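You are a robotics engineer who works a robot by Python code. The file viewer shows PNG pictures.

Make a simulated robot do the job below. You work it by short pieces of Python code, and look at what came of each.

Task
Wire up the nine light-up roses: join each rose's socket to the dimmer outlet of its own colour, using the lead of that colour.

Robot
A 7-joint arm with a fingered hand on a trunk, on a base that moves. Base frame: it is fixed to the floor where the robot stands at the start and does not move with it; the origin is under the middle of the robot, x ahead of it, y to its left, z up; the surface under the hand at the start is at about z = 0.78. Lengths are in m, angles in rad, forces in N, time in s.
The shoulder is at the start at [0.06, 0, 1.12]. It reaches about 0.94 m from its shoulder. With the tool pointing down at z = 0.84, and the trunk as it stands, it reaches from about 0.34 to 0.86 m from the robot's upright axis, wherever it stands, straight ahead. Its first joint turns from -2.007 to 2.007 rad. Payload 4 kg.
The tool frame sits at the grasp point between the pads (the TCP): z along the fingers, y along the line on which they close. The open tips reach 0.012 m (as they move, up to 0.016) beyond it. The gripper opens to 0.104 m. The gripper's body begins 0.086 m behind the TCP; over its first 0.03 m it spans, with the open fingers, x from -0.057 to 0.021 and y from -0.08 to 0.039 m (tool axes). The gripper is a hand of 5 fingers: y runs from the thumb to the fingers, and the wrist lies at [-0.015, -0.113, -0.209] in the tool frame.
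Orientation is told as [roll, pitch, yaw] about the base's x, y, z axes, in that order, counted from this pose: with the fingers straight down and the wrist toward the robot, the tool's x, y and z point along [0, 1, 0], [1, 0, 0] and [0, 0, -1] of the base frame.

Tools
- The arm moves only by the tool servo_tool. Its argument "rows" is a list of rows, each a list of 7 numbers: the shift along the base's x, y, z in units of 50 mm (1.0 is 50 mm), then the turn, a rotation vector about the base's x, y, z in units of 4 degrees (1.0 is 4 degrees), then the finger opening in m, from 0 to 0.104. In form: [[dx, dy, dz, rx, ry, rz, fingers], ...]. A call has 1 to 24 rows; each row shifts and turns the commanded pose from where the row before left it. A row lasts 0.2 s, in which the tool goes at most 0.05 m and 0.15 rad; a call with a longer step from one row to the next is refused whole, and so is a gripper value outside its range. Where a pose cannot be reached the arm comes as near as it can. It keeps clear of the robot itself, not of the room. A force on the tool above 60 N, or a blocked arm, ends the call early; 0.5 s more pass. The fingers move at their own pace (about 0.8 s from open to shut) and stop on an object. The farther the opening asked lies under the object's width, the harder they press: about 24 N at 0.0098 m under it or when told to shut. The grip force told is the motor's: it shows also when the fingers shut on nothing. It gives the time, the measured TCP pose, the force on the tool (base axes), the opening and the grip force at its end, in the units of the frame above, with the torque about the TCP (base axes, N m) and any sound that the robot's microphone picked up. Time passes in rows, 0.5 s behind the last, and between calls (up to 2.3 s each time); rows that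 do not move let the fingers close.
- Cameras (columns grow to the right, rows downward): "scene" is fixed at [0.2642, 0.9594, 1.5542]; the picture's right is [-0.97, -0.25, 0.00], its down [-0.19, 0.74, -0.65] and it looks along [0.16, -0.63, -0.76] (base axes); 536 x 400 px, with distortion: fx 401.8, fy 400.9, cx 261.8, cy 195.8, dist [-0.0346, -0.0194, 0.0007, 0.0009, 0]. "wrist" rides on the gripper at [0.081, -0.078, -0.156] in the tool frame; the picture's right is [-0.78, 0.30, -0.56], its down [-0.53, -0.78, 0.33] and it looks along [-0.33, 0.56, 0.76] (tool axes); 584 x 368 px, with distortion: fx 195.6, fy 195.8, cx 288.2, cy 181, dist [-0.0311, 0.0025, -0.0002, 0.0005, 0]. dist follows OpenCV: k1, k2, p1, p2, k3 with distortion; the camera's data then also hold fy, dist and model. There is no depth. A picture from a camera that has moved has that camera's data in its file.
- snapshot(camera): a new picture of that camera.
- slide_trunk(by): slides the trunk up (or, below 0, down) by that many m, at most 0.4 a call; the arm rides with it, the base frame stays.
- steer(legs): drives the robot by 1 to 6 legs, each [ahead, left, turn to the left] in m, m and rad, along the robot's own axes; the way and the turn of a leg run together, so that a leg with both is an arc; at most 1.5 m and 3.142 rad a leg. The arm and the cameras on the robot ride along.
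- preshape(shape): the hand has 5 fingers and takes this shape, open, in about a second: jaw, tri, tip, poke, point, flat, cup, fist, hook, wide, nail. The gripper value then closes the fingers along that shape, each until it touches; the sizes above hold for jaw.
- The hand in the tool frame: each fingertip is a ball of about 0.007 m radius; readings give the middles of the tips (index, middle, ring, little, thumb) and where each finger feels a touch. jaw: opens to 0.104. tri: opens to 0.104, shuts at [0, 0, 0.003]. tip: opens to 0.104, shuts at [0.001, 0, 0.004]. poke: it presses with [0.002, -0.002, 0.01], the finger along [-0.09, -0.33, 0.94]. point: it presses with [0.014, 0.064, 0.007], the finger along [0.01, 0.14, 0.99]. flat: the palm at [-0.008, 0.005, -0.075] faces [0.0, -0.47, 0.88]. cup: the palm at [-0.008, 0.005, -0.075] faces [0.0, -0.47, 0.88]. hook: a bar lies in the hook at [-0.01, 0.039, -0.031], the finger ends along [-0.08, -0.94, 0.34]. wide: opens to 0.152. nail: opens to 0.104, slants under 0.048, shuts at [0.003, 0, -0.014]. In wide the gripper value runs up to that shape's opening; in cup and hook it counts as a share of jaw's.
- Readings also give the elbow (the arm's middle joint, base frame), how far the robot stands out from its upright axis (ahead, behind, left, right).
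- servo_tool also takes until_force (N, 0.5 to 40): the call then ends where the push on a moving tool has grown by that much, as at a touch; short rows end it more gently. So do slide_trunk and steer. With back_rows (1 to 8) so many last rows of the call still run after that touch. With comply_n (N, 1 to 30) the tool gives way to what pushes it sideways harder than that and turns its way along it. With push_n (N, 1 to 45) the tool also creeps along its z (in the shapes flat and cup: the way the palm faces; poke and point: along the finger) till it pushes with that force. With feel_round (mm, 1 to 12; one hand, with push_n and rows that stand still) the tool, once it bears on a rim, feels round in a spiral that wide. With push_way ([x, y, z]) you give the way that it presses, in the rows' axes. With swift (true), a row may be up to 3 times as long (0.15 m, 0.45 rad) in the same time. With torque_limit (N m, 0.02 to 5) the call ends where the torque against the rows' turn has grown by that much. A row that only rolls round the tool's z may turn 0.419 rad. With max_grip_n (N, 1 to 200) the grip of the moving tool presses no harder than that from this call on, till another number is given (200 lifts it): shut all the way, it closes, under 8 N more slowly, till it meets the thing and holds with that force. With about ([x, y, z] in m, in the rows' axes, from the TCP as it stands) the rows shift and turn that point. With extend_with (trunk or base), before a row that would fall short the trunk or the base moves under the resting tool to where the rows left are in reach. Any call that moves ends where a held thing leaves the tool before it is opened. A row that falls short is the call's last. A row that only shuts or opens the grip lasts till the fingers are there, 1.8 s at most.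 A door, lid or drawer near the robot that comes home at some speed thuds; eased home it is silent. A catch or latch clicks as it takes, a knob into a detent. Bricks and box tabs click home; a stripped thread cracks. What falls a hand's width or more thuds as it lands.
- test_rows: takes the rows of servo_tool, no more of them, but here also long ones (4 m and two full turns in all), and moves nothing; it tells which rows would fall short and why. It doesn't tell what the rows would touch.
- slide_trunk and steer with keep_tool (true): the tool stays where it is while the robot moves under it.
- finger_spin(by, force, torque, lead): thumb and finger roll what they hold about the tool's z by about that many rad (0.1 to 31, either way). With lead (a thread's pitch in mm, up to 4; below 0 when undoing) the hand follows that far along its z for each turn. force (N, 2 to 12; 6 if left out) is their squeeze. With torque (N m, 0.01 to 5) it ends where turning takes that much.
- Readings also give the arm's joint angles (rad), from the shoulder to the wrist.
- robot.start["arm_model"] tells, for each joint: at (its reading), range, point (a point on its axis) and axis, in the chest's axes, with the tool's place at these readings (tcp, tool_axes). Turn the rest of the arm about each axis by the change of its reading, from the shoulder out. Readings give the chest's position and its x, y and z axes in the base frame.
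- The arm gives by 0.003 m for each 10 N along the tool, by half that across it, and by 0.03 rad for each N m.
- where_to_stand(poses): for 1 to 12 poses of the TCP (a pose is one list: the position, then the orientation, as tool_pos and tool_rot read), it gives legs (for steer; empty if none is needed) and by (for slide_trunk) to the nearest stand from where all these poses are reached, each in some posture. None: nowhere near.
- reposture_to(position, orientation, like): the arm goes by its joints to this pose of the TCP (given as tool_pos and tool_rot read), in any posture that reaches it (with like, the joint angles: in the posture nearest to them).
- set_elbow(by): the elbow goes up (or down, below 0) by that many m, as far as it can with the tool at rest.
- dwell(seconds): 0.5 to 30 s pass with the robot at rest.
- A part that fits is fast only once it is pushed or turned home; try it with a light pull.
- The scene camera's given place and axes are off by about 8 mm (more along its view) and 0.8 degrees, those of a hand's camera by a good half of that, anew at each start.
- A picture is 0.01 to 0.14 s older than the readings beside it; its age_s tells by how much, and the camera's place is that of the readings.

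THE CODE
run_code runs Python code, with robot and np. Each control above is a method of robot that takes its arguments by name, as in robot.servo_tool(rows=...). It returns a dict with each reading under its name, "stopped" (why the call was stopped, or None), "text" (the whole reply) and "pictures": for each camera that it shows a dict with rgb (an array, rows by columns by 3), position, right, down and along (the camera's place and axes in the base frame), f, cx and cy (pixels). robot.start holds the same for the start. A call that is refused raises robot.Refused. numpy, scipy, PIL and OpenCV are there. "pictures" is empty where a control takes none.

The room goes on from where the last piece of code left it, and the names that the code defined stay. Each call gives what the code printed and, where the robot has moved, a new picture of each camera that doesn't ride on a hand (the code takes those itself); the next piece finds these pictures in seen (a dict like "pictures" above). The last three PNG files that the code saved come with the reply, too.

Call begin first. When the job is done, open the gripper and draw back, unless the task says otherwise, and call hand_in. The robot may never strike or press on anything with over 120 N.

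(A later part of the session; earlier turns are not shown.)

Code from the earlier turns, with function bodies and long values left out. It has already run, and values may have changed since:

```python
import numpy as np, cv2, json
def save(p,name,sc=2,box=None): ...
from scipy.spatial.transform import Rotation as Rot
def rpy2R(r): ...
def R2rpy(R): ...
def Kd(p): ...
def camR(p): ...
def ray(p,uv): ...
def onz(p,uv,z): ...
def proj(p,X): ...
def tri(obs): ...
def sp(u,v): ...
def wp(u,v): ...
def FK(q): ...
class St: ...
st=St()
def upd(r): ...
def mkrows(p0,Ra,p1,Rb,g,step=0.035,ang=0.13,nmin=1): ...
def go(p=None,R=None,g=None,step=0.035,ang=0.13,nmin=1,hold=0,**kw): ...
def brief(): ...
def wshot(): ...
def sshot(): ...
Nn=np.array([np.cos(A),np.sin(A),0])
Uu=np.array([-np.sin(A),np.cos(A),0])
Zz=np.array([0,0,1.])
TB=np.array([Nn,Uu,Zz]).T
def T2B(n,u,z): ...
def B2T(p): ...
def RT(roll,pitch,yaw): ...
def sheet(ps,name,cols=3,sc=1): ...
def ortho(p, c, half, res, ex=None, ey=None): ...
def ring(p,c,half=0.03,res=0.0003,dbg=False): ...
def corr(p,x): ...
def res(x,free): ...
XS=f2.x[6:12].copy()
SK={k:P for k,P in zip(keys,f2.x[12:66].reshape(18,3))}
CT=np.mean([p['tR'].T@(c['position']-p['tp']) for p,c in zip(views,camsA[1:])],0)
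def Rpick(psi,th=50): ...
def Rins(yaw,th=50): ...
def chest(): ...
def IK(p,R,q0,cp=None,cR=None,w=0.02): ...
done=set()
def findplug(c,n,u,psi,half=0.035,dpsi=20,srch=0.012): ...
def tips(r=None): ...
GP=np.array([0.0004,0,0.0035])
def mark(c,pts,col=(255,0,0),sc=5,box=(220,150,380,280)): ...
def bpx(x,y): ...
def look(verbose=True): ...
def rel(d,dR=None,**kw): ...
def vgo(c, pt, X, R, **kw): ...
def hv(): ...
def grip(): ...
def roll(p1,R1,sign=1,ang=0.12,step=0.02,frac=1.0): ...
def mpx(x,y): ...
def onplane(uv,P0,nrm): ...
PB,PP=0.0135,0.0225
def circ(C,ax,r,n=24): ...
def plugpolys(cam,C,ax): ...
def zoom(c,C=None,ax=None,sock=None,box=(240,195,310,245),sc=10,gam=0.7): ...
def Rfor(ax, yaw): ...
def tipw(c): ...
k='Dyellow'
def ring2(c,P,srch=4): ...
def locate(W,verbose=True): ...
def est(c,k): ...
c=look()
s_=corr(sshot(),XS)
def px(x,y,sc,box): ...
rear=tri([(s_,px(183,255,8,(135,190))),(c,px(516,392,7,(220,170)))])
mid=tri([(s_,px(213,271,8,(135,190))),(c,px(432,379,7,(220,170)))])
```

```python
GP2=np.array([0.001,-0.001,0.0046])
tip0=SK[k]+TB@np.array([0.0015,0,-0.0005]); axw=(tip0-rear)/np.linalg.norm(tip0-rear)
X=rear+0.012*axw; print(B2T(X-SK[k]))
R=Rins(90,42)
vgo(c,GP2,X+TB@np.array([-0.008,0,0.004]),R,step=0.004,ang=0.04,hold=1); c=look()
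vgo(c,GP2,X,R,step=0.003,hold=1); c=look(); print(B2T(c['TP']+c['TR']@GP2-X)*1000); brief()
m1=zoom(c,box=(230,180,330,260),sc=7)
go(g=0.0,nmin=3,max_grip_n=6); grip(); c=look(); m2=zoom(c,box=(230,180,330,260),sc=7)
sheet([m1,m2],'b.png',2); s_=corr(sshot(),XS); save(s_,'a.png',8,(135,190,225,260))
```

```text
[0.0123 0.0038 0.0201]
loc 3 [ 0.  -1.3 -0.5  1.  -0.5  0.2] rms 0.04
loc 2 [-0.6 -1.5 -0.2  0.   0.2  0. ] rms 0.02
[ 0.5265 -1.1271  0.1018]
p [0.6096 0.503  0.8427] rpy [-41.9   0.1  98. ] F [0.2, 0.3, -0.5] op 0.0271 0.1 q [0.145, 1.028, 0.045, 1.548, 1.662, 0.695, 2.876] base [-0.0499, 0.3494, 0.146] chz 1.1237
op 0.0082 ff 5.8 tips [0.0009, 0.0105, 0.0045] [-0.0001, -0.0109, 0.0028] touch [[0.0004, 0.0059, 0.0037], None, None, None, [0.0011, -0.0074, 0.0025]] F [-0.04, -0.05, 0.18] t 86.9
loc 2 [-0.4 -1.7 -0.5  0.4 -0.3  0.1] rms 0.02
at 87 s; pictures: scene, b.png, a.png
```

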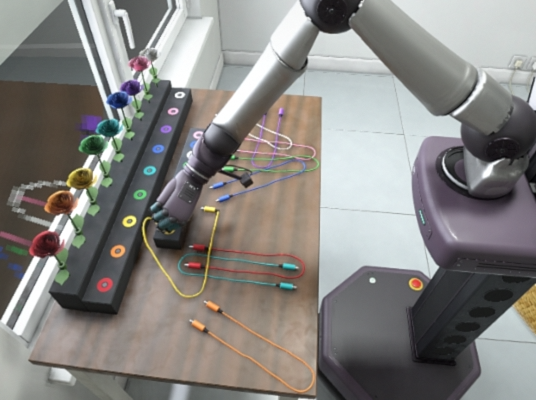

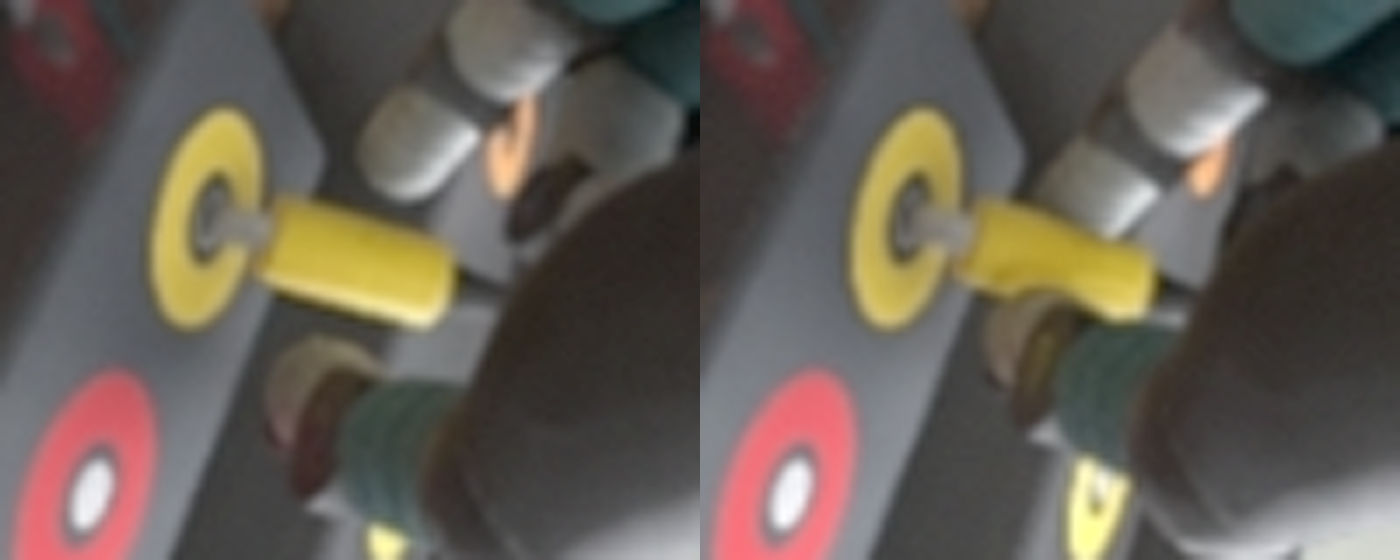

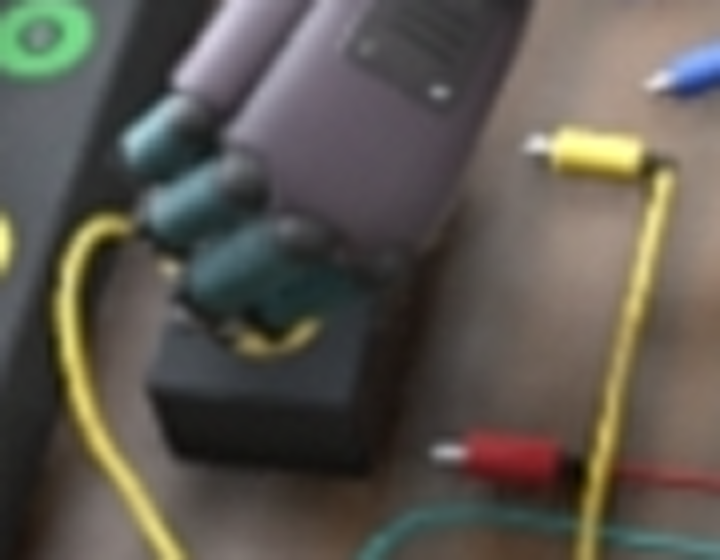

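```python
dn2=np.array([-np.cos(np.radians(69)),0,np.sin(np.radians(69))])
Q=np.array([onplane(px(x-700,y,7,(230,180)),np.array([0.0008,0,0.0036]),dn2) for x,y in [(912,221),(965,236),(1152,282)]]); print(Q)
ax=Q[0]-Q[2]; ax/=np.linalg.norm(ax); print(ax,B2T(c['TR']@ax),B2T(c['TP']+c['TR']@Q[0]-SK[k])*1000)
st.ax=ax; st.tip=Q[2]+0.0355*ax
save(zoom(c,st.tip-PP*st.ax,st.ax,k),'a.png',1)
```

```text
[[ 0.0231 -0.0037  0.0122]
 [ 0.0159 -0.0028  0.0094]
 [-0.0097  0.0015 -0.0004]]
[ 0.9237 -0.1454  0.3546] [-0.4484 -0.1439 -0.8822] [1.1307 0.089  0.0263]
at 87 s; pictures: a.png
```

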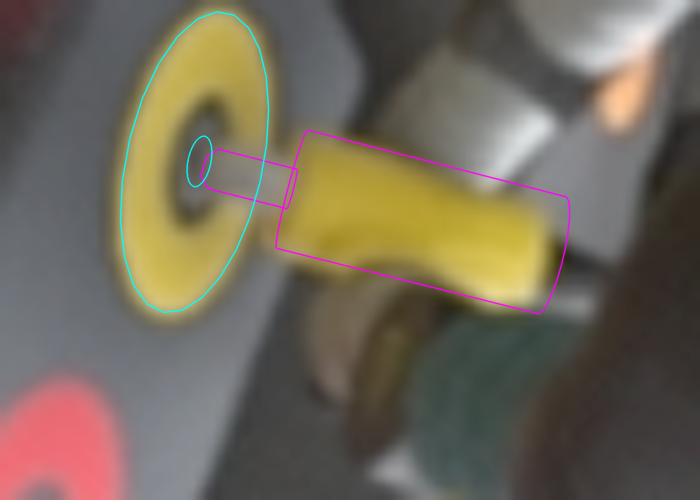

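```python
st.tip=st.tip+0.0012*st.ax
v=c['TR']@st.ax; w_=np.cross(v,-Zz); rv=w_/np.linalg.norm(w_)*np.arcsin(np.linalg.norm(w_))
for fr in (0.7,0.85,1): print(fr,B2T(tipw(c)+Rot.from_rotvec(rv*fr).as_matrix()@c['TR']@(CT-st.tip)))
fr=0.85; n=10
ab=c['TR']@st.tip
r=upd(robot.servo_tool(rows=[list(map(float,np.r_[0,0,0,rv*fr/n/np.radians(4),0]))]*n+[[0]*7],about=list(map(float,ab)))); brief(); grip()
c=look(); print(est(c,k),B2T(c['TR']@st.ax))
save(zoom(c,st.tip-PP*st.ax,st.ax,k),'a.png',1); save(sshot(),'b.png',5,(135,150,300,300))
```

```text
0.7 [0.4884 0.3269 0.8422]
0.85 [0.4872 0.3265 0.8279]
1 [0.4869 0.3264 0.8135]
p [0.6018 0.4987 0.8453] rpy [-64.9  -7.1  99.8] F [-0.3, 0.1, 0.1] op 0.0078 5.6 q [0.3, 1.161, 0.157, 1.667, 2.044, 1.023, 2.162] base [-0.0499, 0.3494, 0.146] chz 1.1237
op 0.0078 ff 5.6 tips [0.0009, 0.0105, 0.0045] [-0.0001, -0.0109, 0.0028] touch [[-0.0001, 0.0058, 0.0043], None, None, None, [0.001, -0.0071, 0.0032]] F [-0.3, 0.1, 0.1] t 89.4
[ 2.5032 -0.562  -0.8148] [-0.0718 -0.0249 -0.997 ]
at 89 s; pictures: scene, a.png, b.png
```

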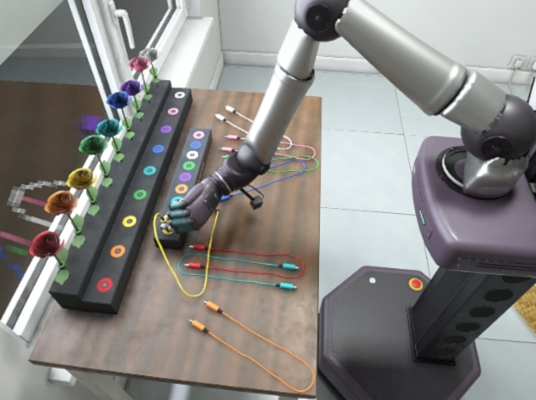

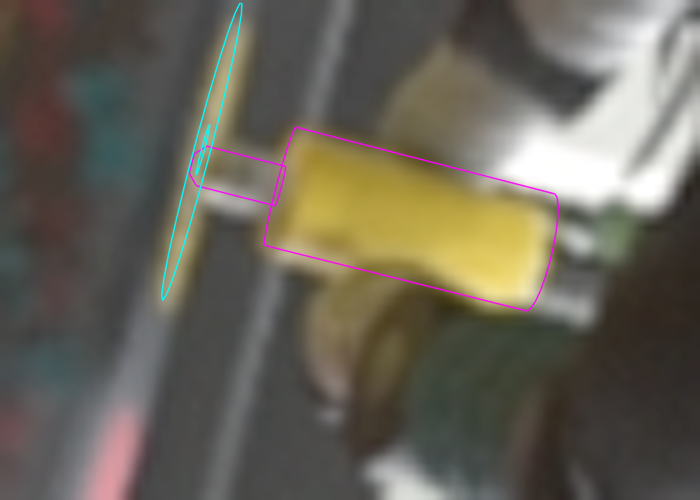

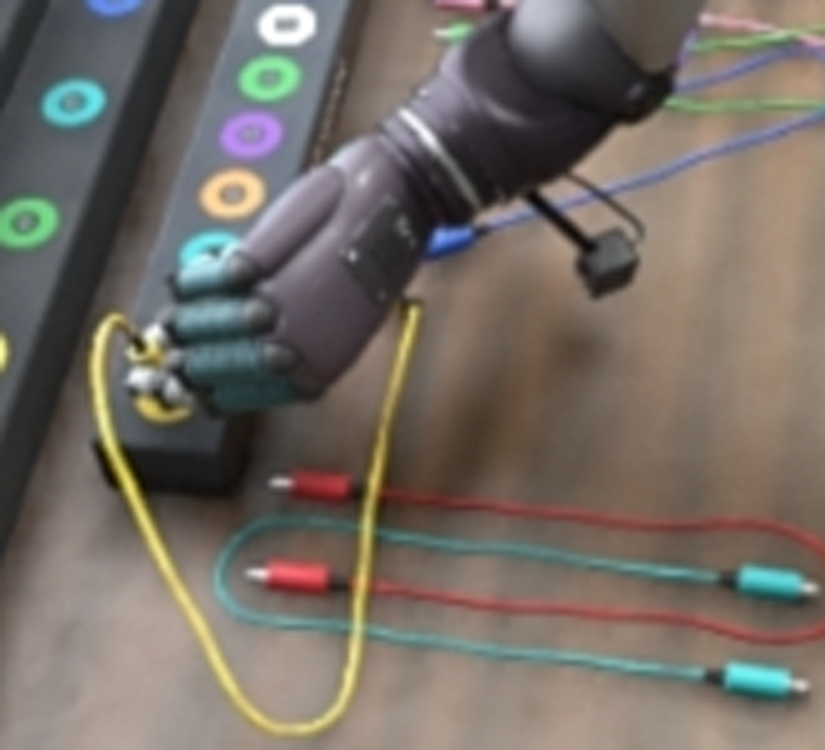

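```python
rel(TB@np.array([-0.0017,0.0016,0.0008]),hold=1,max_grip_n=8); c=look(); print(est(c,k)); grip(); m1=zoom(c,st.tip-PP*st.ax,st.ax,k)
r=rel([0,0,-0.010],step=0.001,until_force=3); grip(); c=look(); print(est(c,k),B2T(st.p+st.R@st.tip-SK[k])*1000); print([l for l in r['text'].split('\n') if 'sound' in l or 'click' in l])
sheet([m1,zoom(c,st.tip-PP*st.ax,st.ax,k)],'a.png',2)
```

```text
[-0.0869  1.9906  1.1669]
op 0.0083 ff 7.6 tips [0.0009, 0.0105, 0.0045] [-0.0003, -0.0129, 0.0028] touch [[0.0003, 0.005, 0.004], None, None, None, [0.0014, -0.0065, 0.003]] F [0.7, -0.3, 0.4] t 90.1
STOPPED: stopped in row 6: the force on the tool changed by as much as was asked; the commanded pose now lies on the row's line, as far along as the tool got
op 0.009 ff 7.8 tips [0.0009, 0.0105, 0.0045] [-0.0002, -0.0124, 0.0038] touch [[0.0, 0.0046, 0.0041], None, None, None, [0.0002, -0.0068, 0.0029]] F [1.5, -0.5, 2.8] t 91.7
[ 1.4177  1.7596 -1.0533] [-1.0319  1.9294 -3.0009]
[]
at 92 s; pictures: scene, a.png
```

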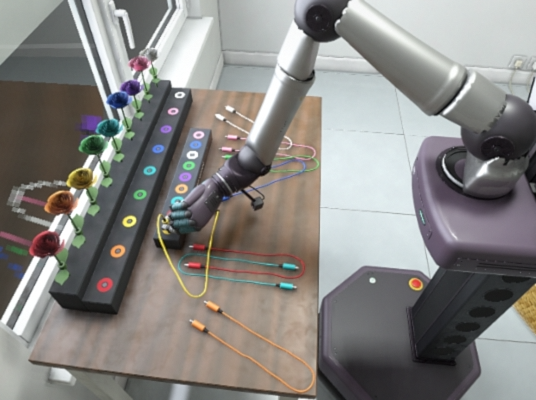

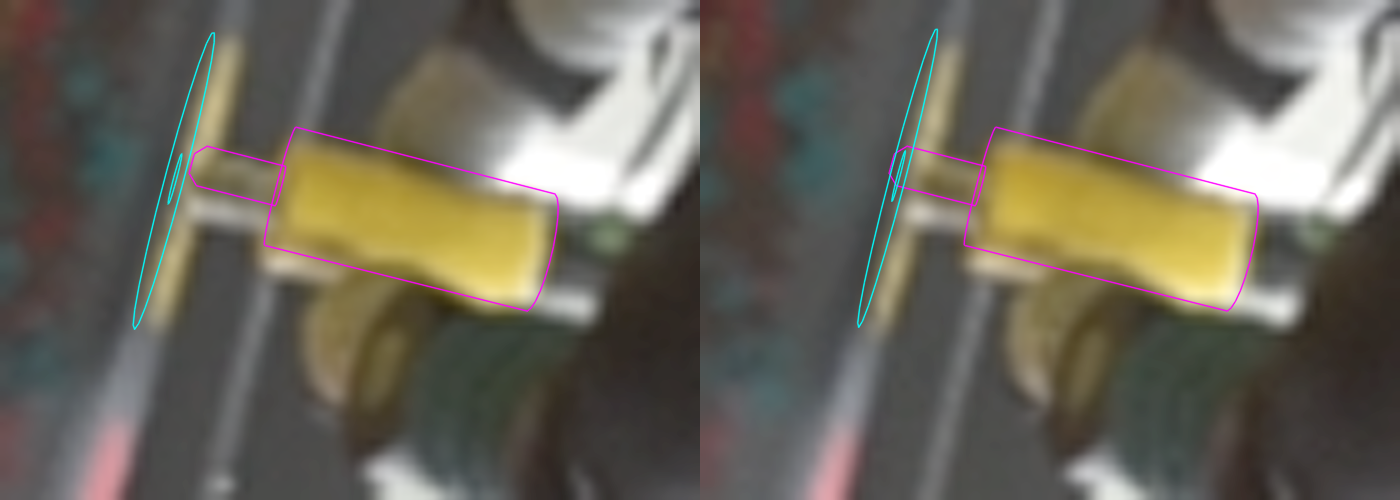

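```python
def snd(r): 
    t=[l for l in r['text'].split('\n') if not any(l.startswith(x) for x in ('time','tool_','wrist_f','torque','opening','finger','shape','touch','joint','elbow','trunk','robot x','stands','chest','mean force'))]
    if t: print('>>',t)
r=go(nmin=2,max_grip_n=12); grip()
r=go(nmin=8,push_n=7,push_way=[0,0,-1],comply_n=1); grip(); snd(r); c=look(); print(est(c,k),B2T(st.p+st.R@st.tip-SK[k])*1000); brief()
save(zoom(c,st.tip-PP*st.ax,st.ax,k),'a.png',1)
```

```text
op 0.009 ff 12.5 tips [0.0009, 0.0105, 0.0045] [-0.0002, -0.0124, 0.0038] touch [[0.0002, 0.0051, 0.0033], None, None, None, [0.0007, -0.0071, 0.0029]] F [0.62, -0.62, 1.46] t 92.4
op 0.0068 ff 11.7 tips [0.0009, 0.0105, 0.0045] [-0.0021, -0.011, 0.0016] touch [[-0.0005, 0.0059, 0.0041], None, None, None, [-0.0007, -0.0054, 0.0029]] F [0.4, 0.76, 4.17] t 94.2
[ 1.111   1.8638 -2.9032] [-0.5391  2.2291 -4.8995]
p [0.5988 0.5006 0.8407] rpy [-65.   -7.3  99.8] F [0.4, 0.76, 4.17] op 0.0068 11.7 q [0.304, 1.175, 0.162, 1.665, 2.046, 1.03, 2.149] base [-0.0499, 0.3494, 0.146] chz 1.1231
at 94 s; pictures: scene, a.png
```

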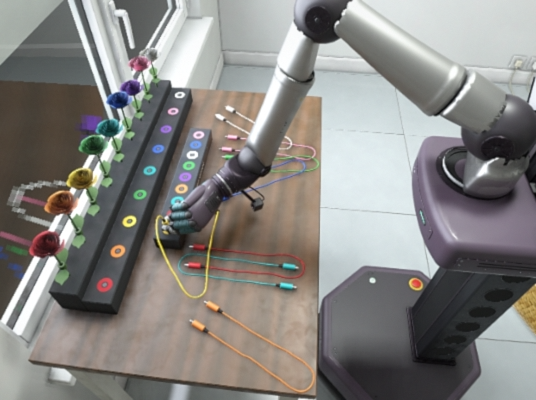

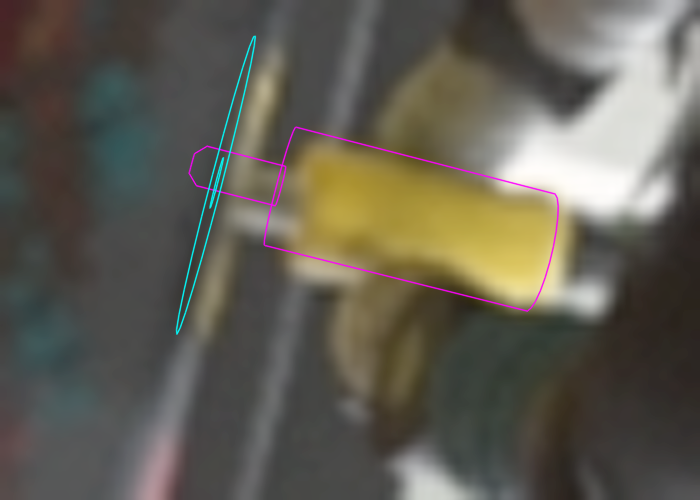

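```python
ms=[]
for it in range(3):
    r=rel([0,0,-0.0015],hold=3,max_grip_n=15); grip(); snd(r); c=look(False); print(B2T(st.p+st.R@st.tip-SK[k])*1000, r['torque']); ms.append(zoom(c,sc=8))
    if r['stopped'] or r['opening']<0.004: break
sheet(ms,'a.png',3)
```

```text
op 0.0067 ff 15.6 tips [0.0043, 0.0098, 0.0046] [-0.0033, -0.0096, 0.0016] touch [[0.0026, 0.0069, 0.0043], None, None, None, [-0.0021, -0.0057, 0.0019]] F [-0.76, 1.02, 6.35] t 95.3
[-2.1397  2.1858 -5.0987] [0.02, -0.01, -0.01]
op 0.0067 ff 14.9 tips [0.0043, 0.0098, 0.0046] [-0.0035, -0.009, 0.0021] touch [[0.003, 0.0072, 0.0036], None, None, None, [-0.0023, -0.0047, 0.0017]] F [-0.64, 0.64, 8.67] t 96.4
[-1.9875  2.2289 -5.2969] [0.06, -0.03, 0.01]
op 0.008 ff 14.9 tips [0.0033, 0.0103, 0.004] [-0.0035, -0.009, 0.0021] touch [[0.0021, 0.0073, 0.0042], None, None, None, [-0.001, -0.0052, 0.0014]] F [0.03, 0.64, 11.22] t 97.3
[-0.7041  0.9418 -7.0943] [0.0, -0.08, -0.02]
at 97 s; pictures: scene, a.png
```

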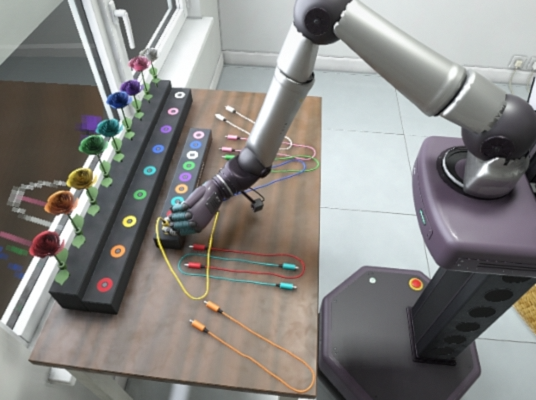

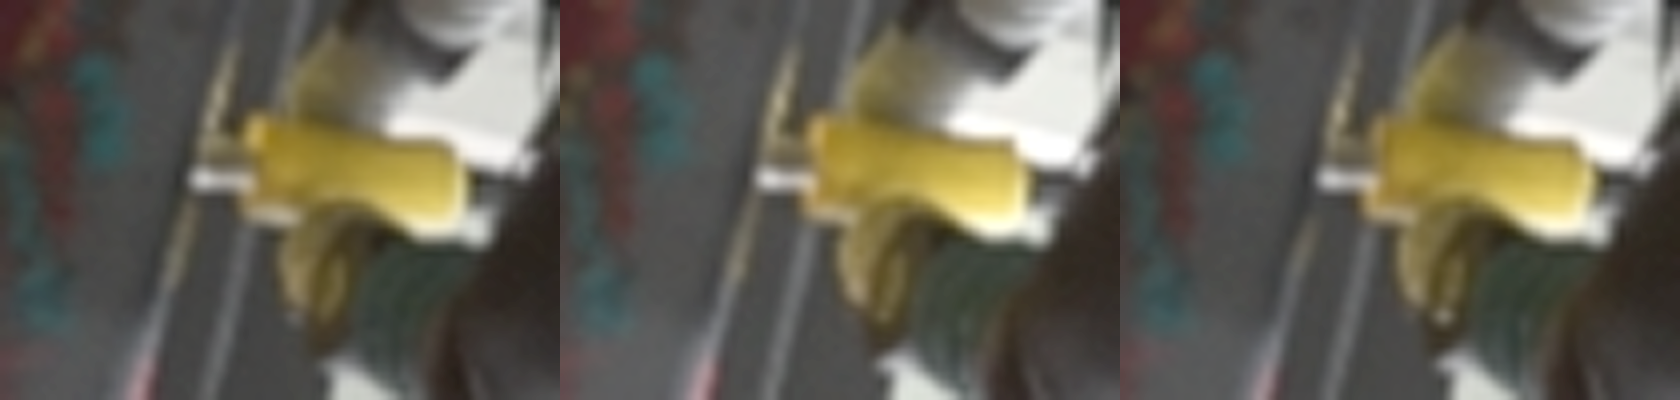

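```python
ms=[]
def pinchw():
    t=st.r.get('touch'); m=(np.array(t[0])+np.array(t[4]))/2 if t and t[0] and t[4] else GP2
    return B2T(st.p+st.R@m-SK[k])*1000
print(pinchw())
r=rel([0,0,0.003],hold=2,max_grip_n=9); grip(); print(pinchw()); ms.append(zoom(look(False),sc=8))
for it in range(2):
    r=rel(-0.0015*Uu,hold=3); grip(); snd(r); print(pinchw()); ms.append(zoom(look(False),sc=8))
sheet(ms,'a.png',3); save(sshot(),'b.png',10,(145,195,205,250))
```

```text
[ 0.2396  2.5403 18.8919]
op 0.0079 ff 9.2 tips [-0.0002, 0.01, 0.0039] [-0.0006, -0.012, 0.0023] touch [[0.0003, 0.0061, 0.0041], None, None, None, [0.0009, -0.0065, 0.0035]] F [0.62, -2.27, 6.07] t 98.4
[ 2.0505 -0.0784 17.8513]
op 0.008 ff 9.2 tips [-0.0002, 0.01, 0.0039] [-0.0006, -0.012, 0.0023] touch [[0.0009, 0.0058, 0.0038], None, None, None, [0.0001, -0.0057, 0.003]] F [0.7, -1.1, 4.58] t 99.4
[ 1.3543 -0.3126 18.1378]
op 0.0081 ff 8.8 tips [-0.0002, 0.01, 0.0039] [-0.0011, -0.0104, 0.003] touch [[0.001, 0.0065, 0.0046], None, None, None, [0.0002, -0.0058, 0.0029]] F [0.35, -0.05, 4.37] t 100.3
[ 0.9258 -1.2923 18.0384]
at 100 s; pictures: scene, a.png, b.png
```

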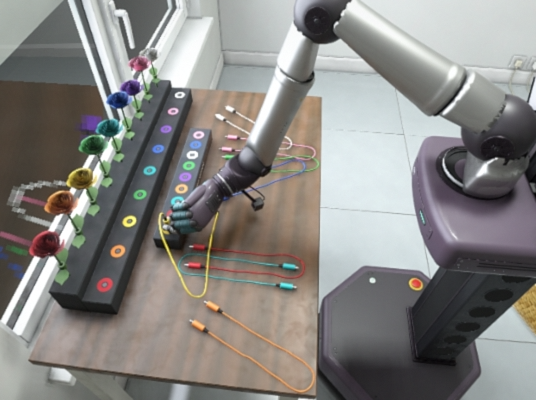

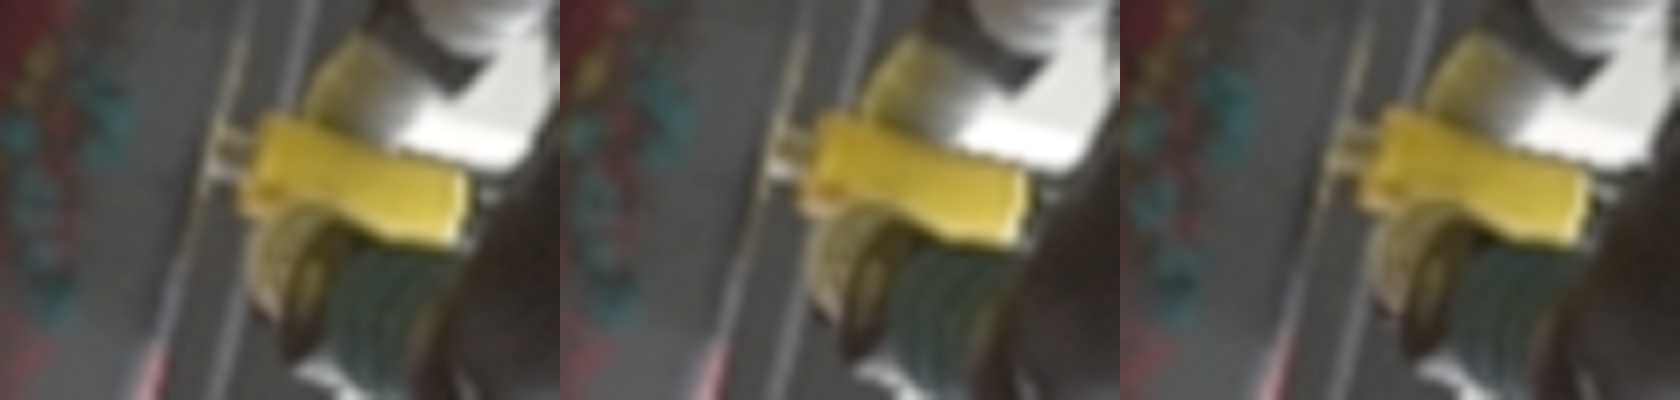

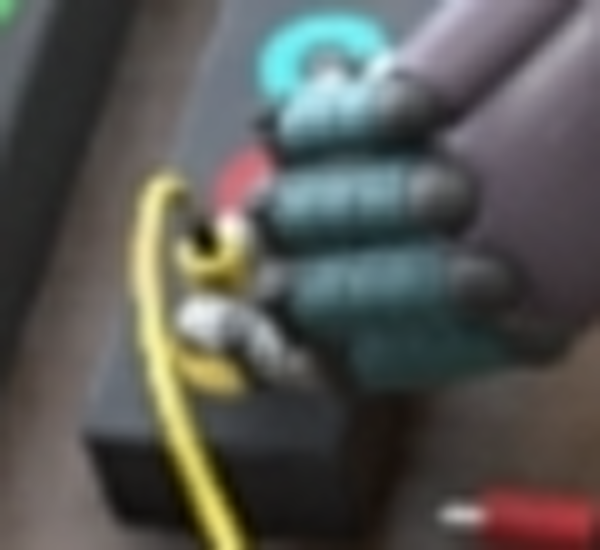

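```python
ms=[]
for it in range(3):
    r=rel([0,0,-0.002],hold=3,max_grip_n=10); grip(); snd(r); print(pinchw()); ms.append(zoom(look(False),sc=8))
    if r['stopped'] or r['opening']<0.004: break
sheet(ms,'a.png',3)
```

```text
op 0.0096 ff 9.5 tips [-0.0002, 0.01, 0.0039] [-0.0017, -0.0108, 0.0021] touch [[0.0009, 0.0062, 0.0039], None, None, None, [-0.0012, -0.0057, 0.0015]] F [0.33, 0.0, 5.38] t 101.2
[ 0.0316 -0.5996 17.5421]
op 0.0102 ff 10.6 tips [0.0011, 0.0109, 0.0039] [-0.0017, -0.0114, 0.0015] touch [[0.0001, 0.0067, 0.0044], None, None, None, [-0.001, -0.0046, 0.0023]] F [0.17, 0.57, 7.34] t 102.1
[ 1.4331  0.2177 15.8468]
op 0.0103 ff 9.8 tips [0.0011, 0.0109, 0.0039] [-0.0015, -0.0102, 0.0021] touch [[0.0002, 0.0067, 0.0043], None, None, None, [-0.0029, -0.0055, 0.0019]] F [0.14, 0.66, 9.07] t 103.0
[ 0.6824 -0.4093 16.7139]
at 103 s; pictures: scene, a.png
```

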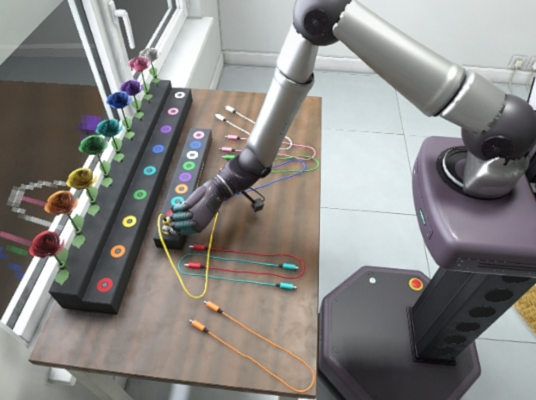

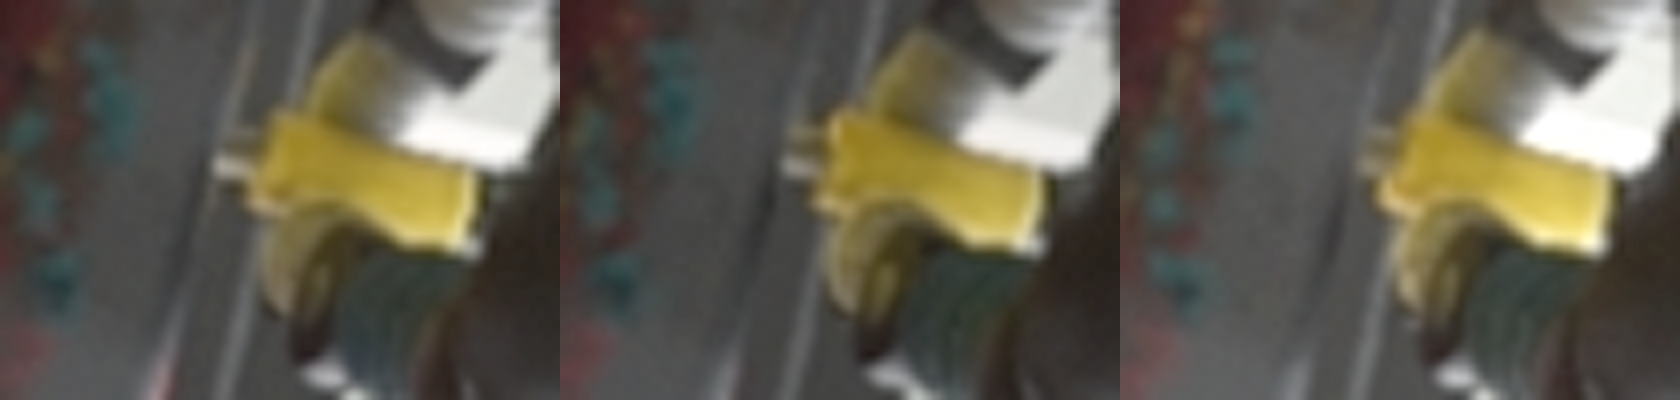

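```python
ms=[]
for it in range(3):
    r=rel([0,0,-0.002],hold=3,max_grip_n=14); grip(); snd(r); print(pinchw()); ms.append(zoom(look(False),sc=8))
    if r['stopped'] or r['opening']<0.004: break
sheet(ms,'a.png',3)
```

```text
op 0.0073 ff 13.9 tips [0.0011, 0.0109, 0.0039] [-0.0047, -0.0101, 0.002] touch [[0.0002, 0.0067, 0.0044], None, None, None, [-0.0037, -0.0048, 0.0017]] F [-0.74, 0.76, 9.99] t 104.1
[ 0.2751  1.1803 12.4303]
op 0.0074 ff 14.0 tips [0.0011, 0.0109, 0.0039] [-0.0038, -0.0096, 0.0023] touch [[-0.0002, 0.0072, 0.0037], None, None, None, [-0.0033, -0.0047, 0.0024]] F [-0.8, 0.08, 8.17] t 105.0
[-0.1298  0.1183 11.1656]
op 0.0075 ff 13.6 tips [0.0011, 0.0109, 0.0039] [-0.0026, -0.0102, 0.0023] touch [[0.0006, 0.0061, 0.0046], None, None, None, [-0.0031, -0.005, 0.0009]] F [-2.08, 0.32, 9.72] t 105.9
[ 0.4949  0.0032 10.1695]
at 106 s; pictures: scene, a.png
```

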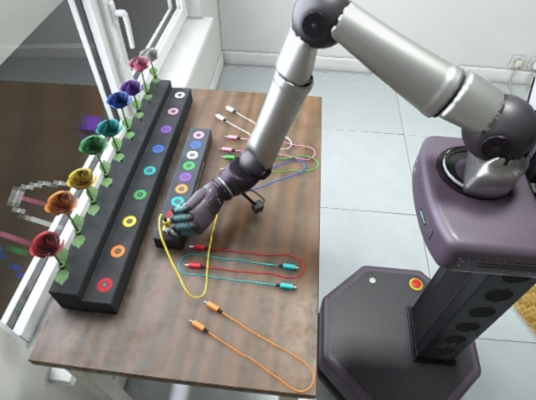

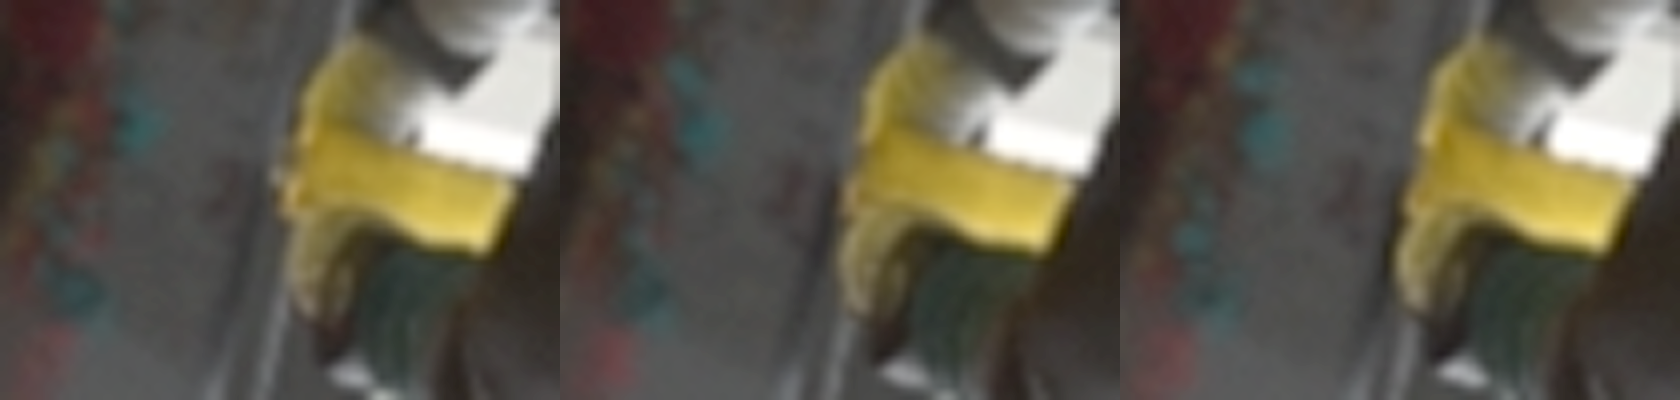

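```python
r=rel([0,0,0.002],hold=2); grip()
r=go(g=0.028,nmin=3); grip(); snd(r)
go(SK[k]+TB@np.array([-0.03,0,0.03])-Rins(90,55)@GP,Rins(90,55),step=0.006,ang=0.05,hold=1); done.add(k); c=look(); brief()
def zoomat(c,X,half=(40,30),sc=9,gam=0.7,C=None,ax=None):
    u,v=proj(c,X)[0].round().astype(int); H,Wd=c['rgb'].shape[:2]; u=int(np.clip(u,half[0],Wd-half[0])); v=int(np.clip(v,half[1],H-half[1])); box=(u-half[0],v-half[1],u+half[0],v+half[1])
    im=zoom(c,box=box,sc=sc,gam=gam); T=lambda uv:(((uv-np.array(box[:2])+.5)*sc-.5)*16).round().astype(np.int32)
    if C is not None: cv2.polylines(im,[T(plugpolys(c,C,ax)[0])],True,(255,0,255),1,cv2.LINE_AA,4)
    return im
sheet([zoomat(c,SK[k]+[0,0,.012]),zoomat(c,SK[k]+[0,0,.012],C=SK[k]+[0,0,PB],ax=-Zz)],'a.png',2); save(sshot(),'b.png',3,(20,40,340,400))
```

```text
op 0.0078 ff 14.2 tips [0.0008, 0.01, 0.0035] [-0.0008, -0.011, 0.0021] touch [[0.001, 0.0058, 0.0033], None, None, None, [-0.0011, -0.0056, 0.0024]] F [-0.45, -0.11, 6.89] t 106.8
op 0.0274 ff 0.1 tips [-0.0005, 0.0202, 0.003] [-0.0009, -0.0243, 0.004] touch [None, None, None, None, [0.0033, -0.0266, 0.0125]] F [-0.29, 0.13, 2.41] t 109.7
loc 1 [-1.6 -0.8  0.1  0.4 -0.5  0.4] rms 0.01
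p [0.5677 0.4932 0.8453] rpy [-54.9  -0.2  98.1] F [0.2, 0.3, 1.2] op 0.029 0.1 q [0.262, 1.016, 0.143, 1.796, 2.037, 0.817, 2.241] base [-0.0499, 0.3494, 0.146] chz 1.1227
at 111 s; pictures: scene, a.png, b.png
```

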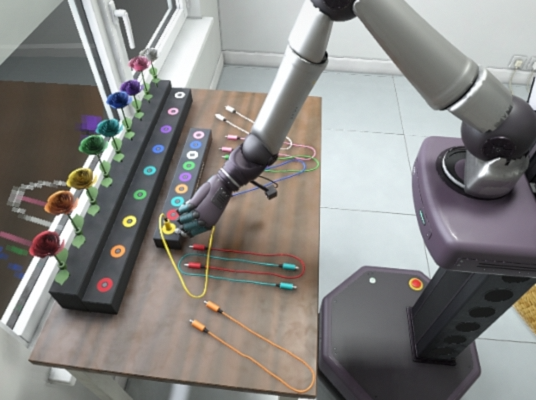

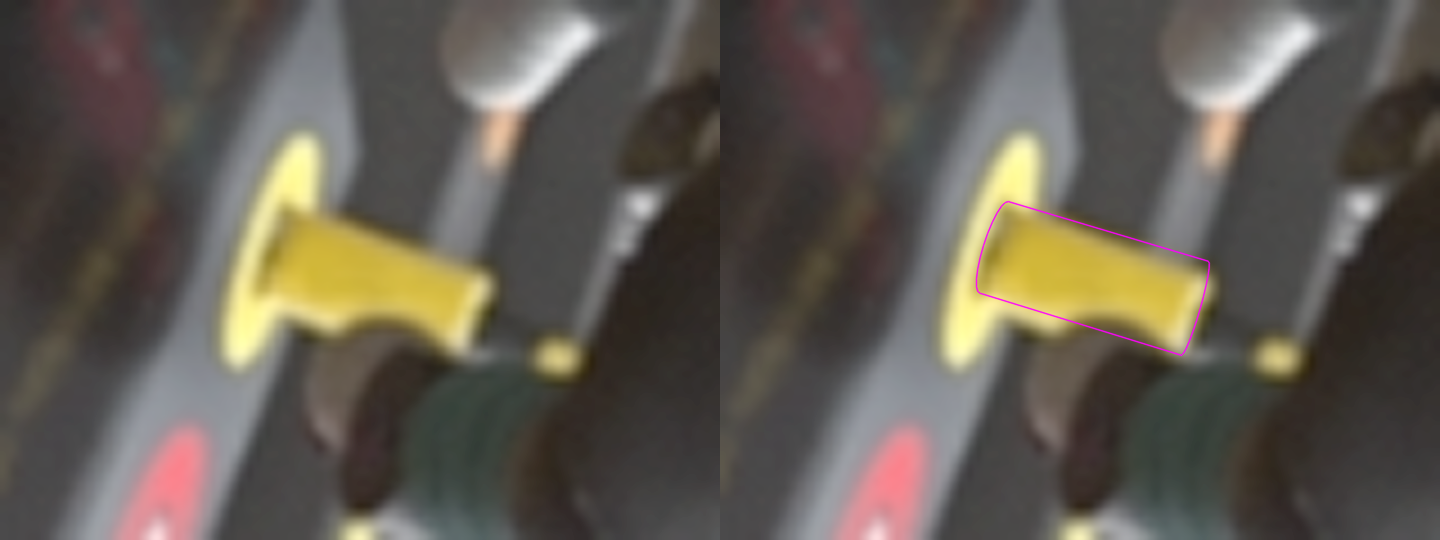

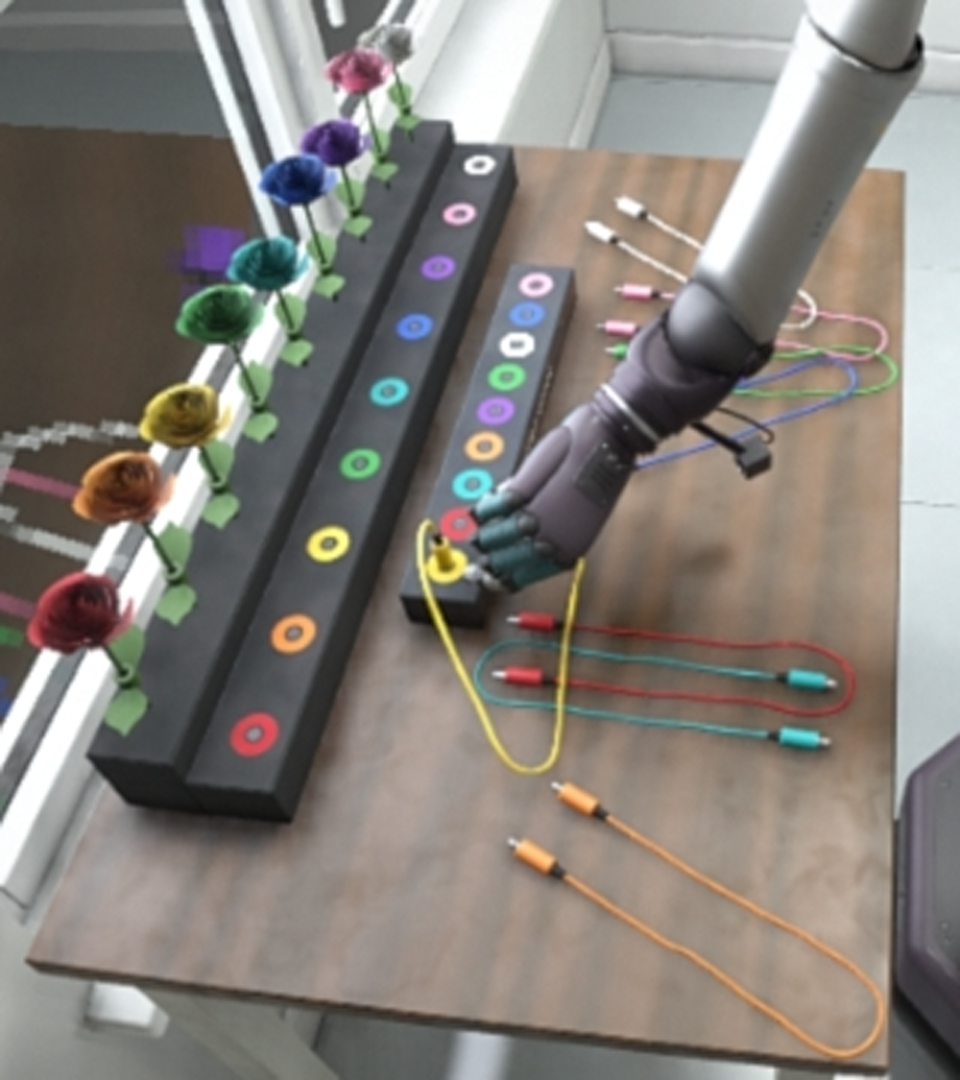

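```python
go(T2B(.60,.39,.93),g=0.026,step=0.015); 
roll(T2B(.56,.428,.90),Rpick(0),sign=-1,ang=0.14); brief()
go(T2B(.545,.428,.85)-Rpick(0)@GP,Rpick(0),hold=1); c=look(); brief()
P,ps,sc,im=findplug(c,.596,.428,0); print(B2T(P),ps,sc)
save(im,'b.png',2); save(c,'w.png',2)
```

```text
p [0.4936 0.5042 0.9017] rpy [ 40.   -0.2 -81.6] F [-0.4, -0.4, 0.5] op 0.028 0.1 q [-1.253, 1.157, -0.997, 1.902, -0.105, 0.344, 2.611] base [-0.0499, 0.3494, 0.146] chz 1.1226
loc 9 [ 0.8 -0.2 -0.2  3.6  0.9 -0.4] rms 0.07
p [0.4764 0.5031 0.8525] rpy [ 40.   -0.2 -81.8] F [-0.4, -0.3, -0.2] op 0.028 0.2 q [-1.286, 1.286, -0.956, 1.915, -0.007, 0.284, 2.649] base [-0.0499, 0.3494, 0.146] chz 1.1217
[0.5968 0.4285 0.786 ] 0.0 3129.0483
at 119 s; pictures: scene, b.png, w.png
```

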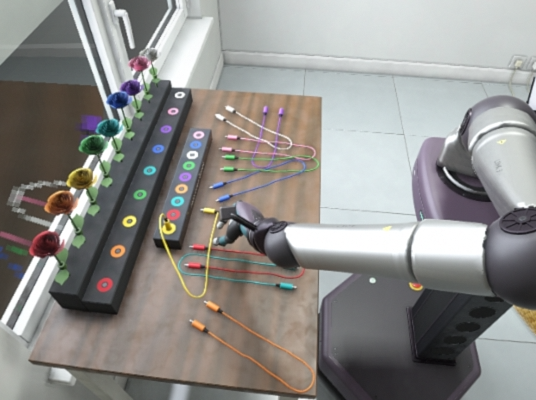

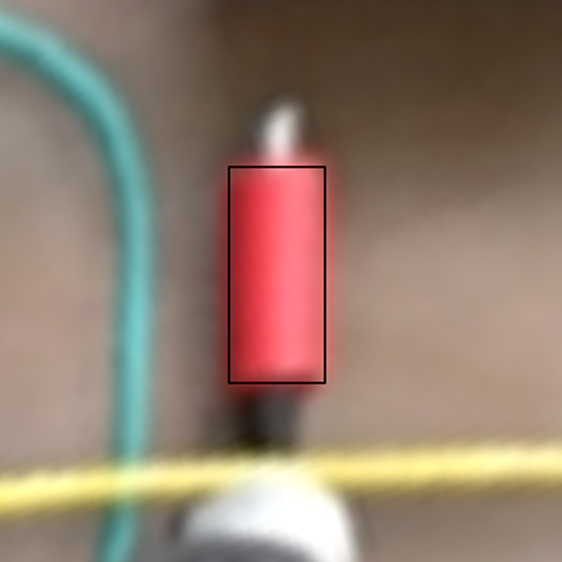

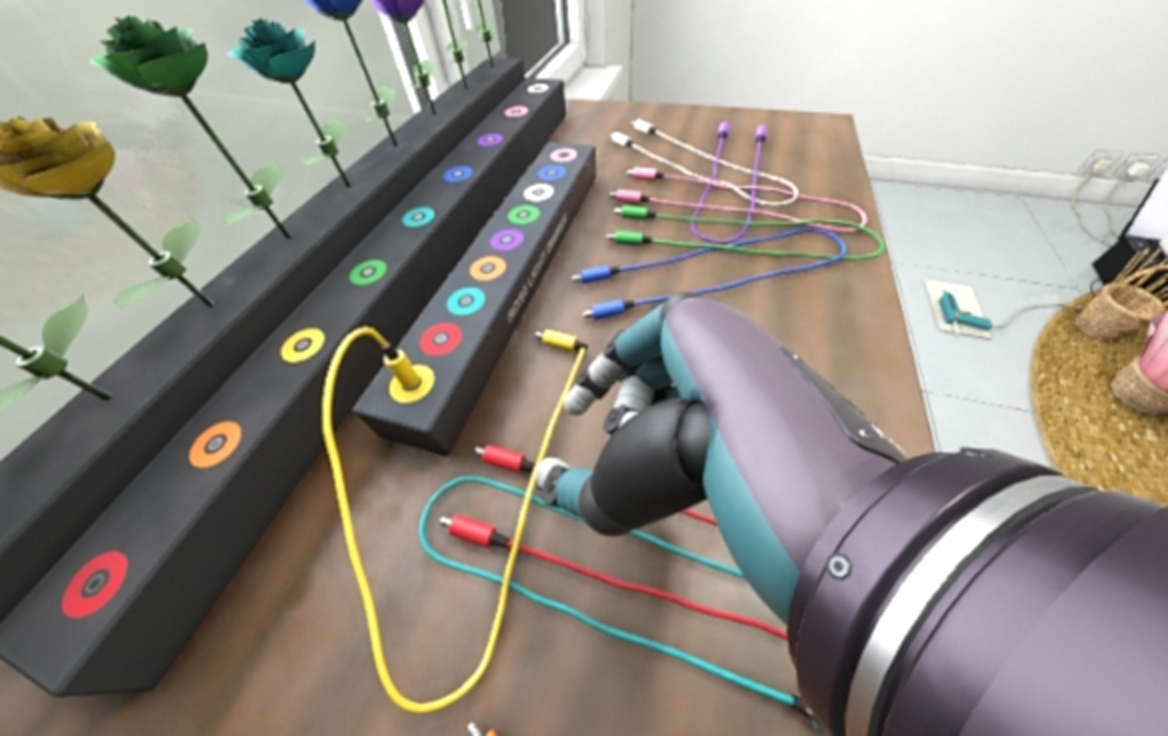

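```python
R=Rpick(0); X=P.copy(); X[2]=0.815
vgo(c,GP,X,R,g=0.028); c=look(False); X[2]=0.7955
vgo(c,GP,X,R,step=0.007,hold=1); c=look(False); print(B2T(c['TP']+c['TR']@GP)); grip(); m1=hv()
rel(-0.021*Uu,step=0.003,until_force=4); c=look(False); grip(); m2=hv()
rel(0.007*Uu+[0,0,0.004],step=0.004,hold=1); c=look(False)
P,ps,sc,im=findplug(c,.596,.416,0); print(B2T(P),ps,sc)
sheet([m1,m2],'a.png',2); save(im,'b.png',2)
```

```text
[0.5965 0.4278 0.7957]
op 0.0297 ff 0.1 tips [0.0003, 0.0193, 0.0031] [0.0002, -0.0216, 0.0029] touch None F [0.1, 0.2, 1.0] t 121.3
op 0.03 ff 0.0 tips [0.0003, 0.0193, 0.0031] [0.0005, -0.0223, 0.0032] touch [None, None, None, None, [-0.0029, -0.0201, 0.0074]] F [-1.3, 0.4, 1.8] t 123.3
[0.5965 0.427  0.786 ] 0.0 2042.9626
at 125 s; pictures: scene, a.png, b.png
```

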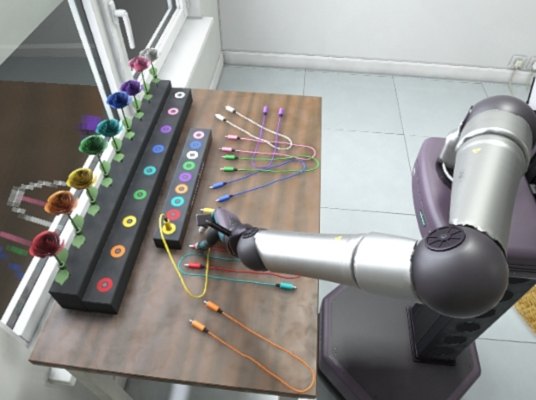

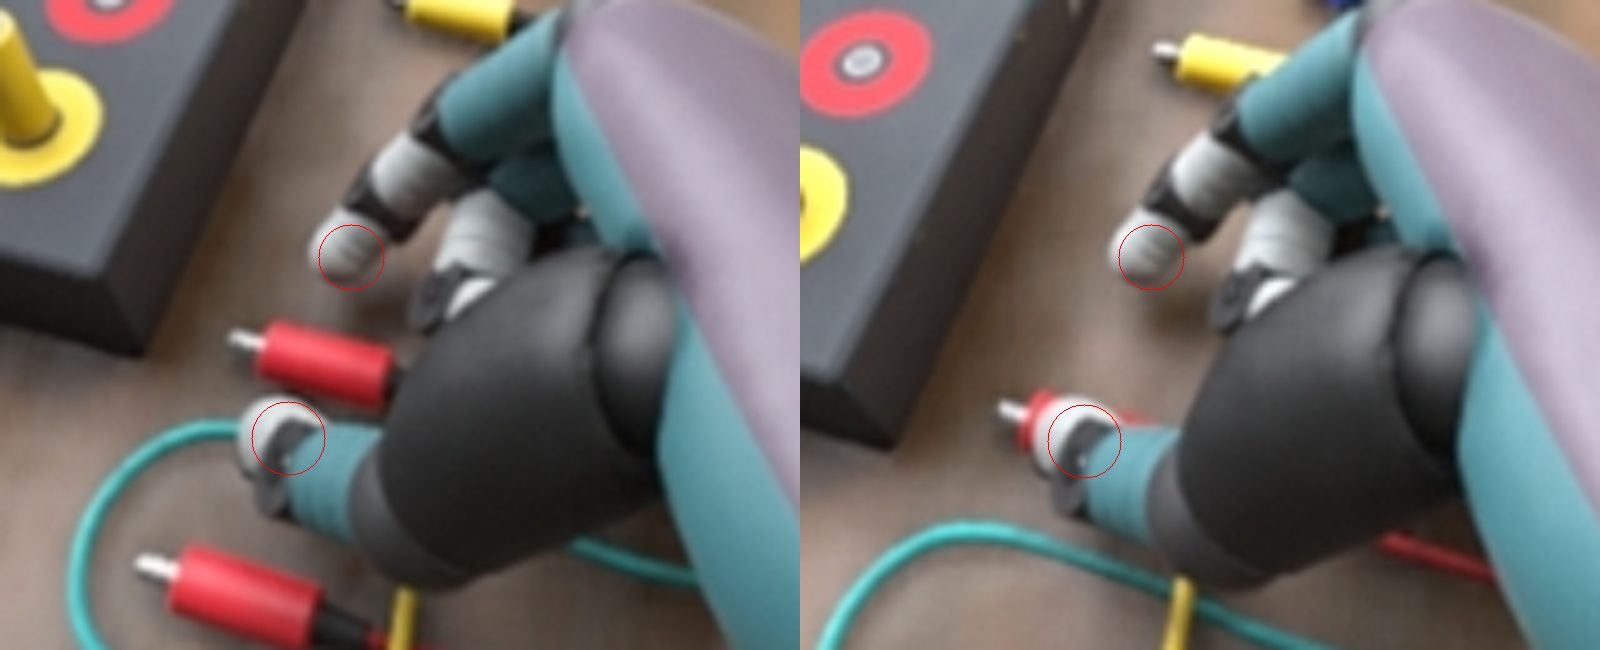

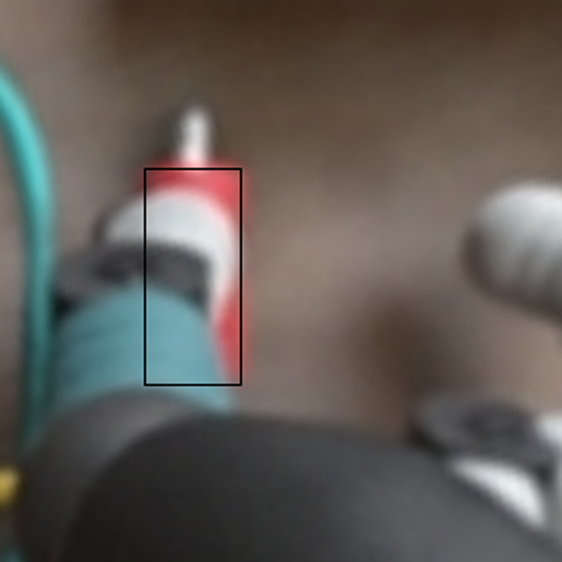

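```python
rel([0,0,0.008]); c=look(False)
a=Nn; R=Rot.from_rotvec(Nn*np.radians(9)).as_matrix()@Rpick(0); print(R@np.array([0,-1,0]))
X=T2B(.596,.4272,.805); vgo(c,GP,X,R,g=0.022,step=0.01); c=look(False)
X[2]=0.7935; vgo(c,GP,X,R,step=0.005,hold=1); c=look(False); print(B2T(c['TP']+c['TR']@GP)); grip()
rel([0,0,-0.006],step=0.001,until_force=1.5); c=look(False); print(B2T(c['TP']+c['TR']@GP)); grip(); m1=hv()
go(g=0,nmin=3,max_grip_n=3); grip(); c=look(False); m2=hv()
sheet([m1,m2],'a.png',2)
```

```text
[-0.1408  0.9776  0.1564]
[0.5957 0.4257 0.7942]
op 0.0198 ff 0.0 tips [0.0002, 0.0178, 0.0046] [0.0002, -0.0193, 0.0029] touch None F [-0.6, 0.0, 0.4] t 127.5
STOPPED: stopped in row 5: the force on the tool changed by as much as was asked; the commanded pose now lies on the row's line, as far along as the tool got
[0.5956 0.4249 0.7915]
op 0.0196 ff 0.0 tips [0.0002, 0.0178, 0.0046] [0.0002, -0.0193, 0.0029] touch [[-0.0046, 0.0191, 0.0106], None, None, None, None] F [0.8, 0.4, 0.7] t 129.0
op 0.0047 ff 2.6 tips [0.001, 0.0097, 0.0054] [0.0006, -0.0107, 0.0035] touch [[-0.0001, 0.0046, 0.0059], None, None, None, [-0.0011, -0.0057, 0.0048]] F [0.02, -0.15, 0.23] t 130.5
at 131 s; pictures: scene, a.png
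```

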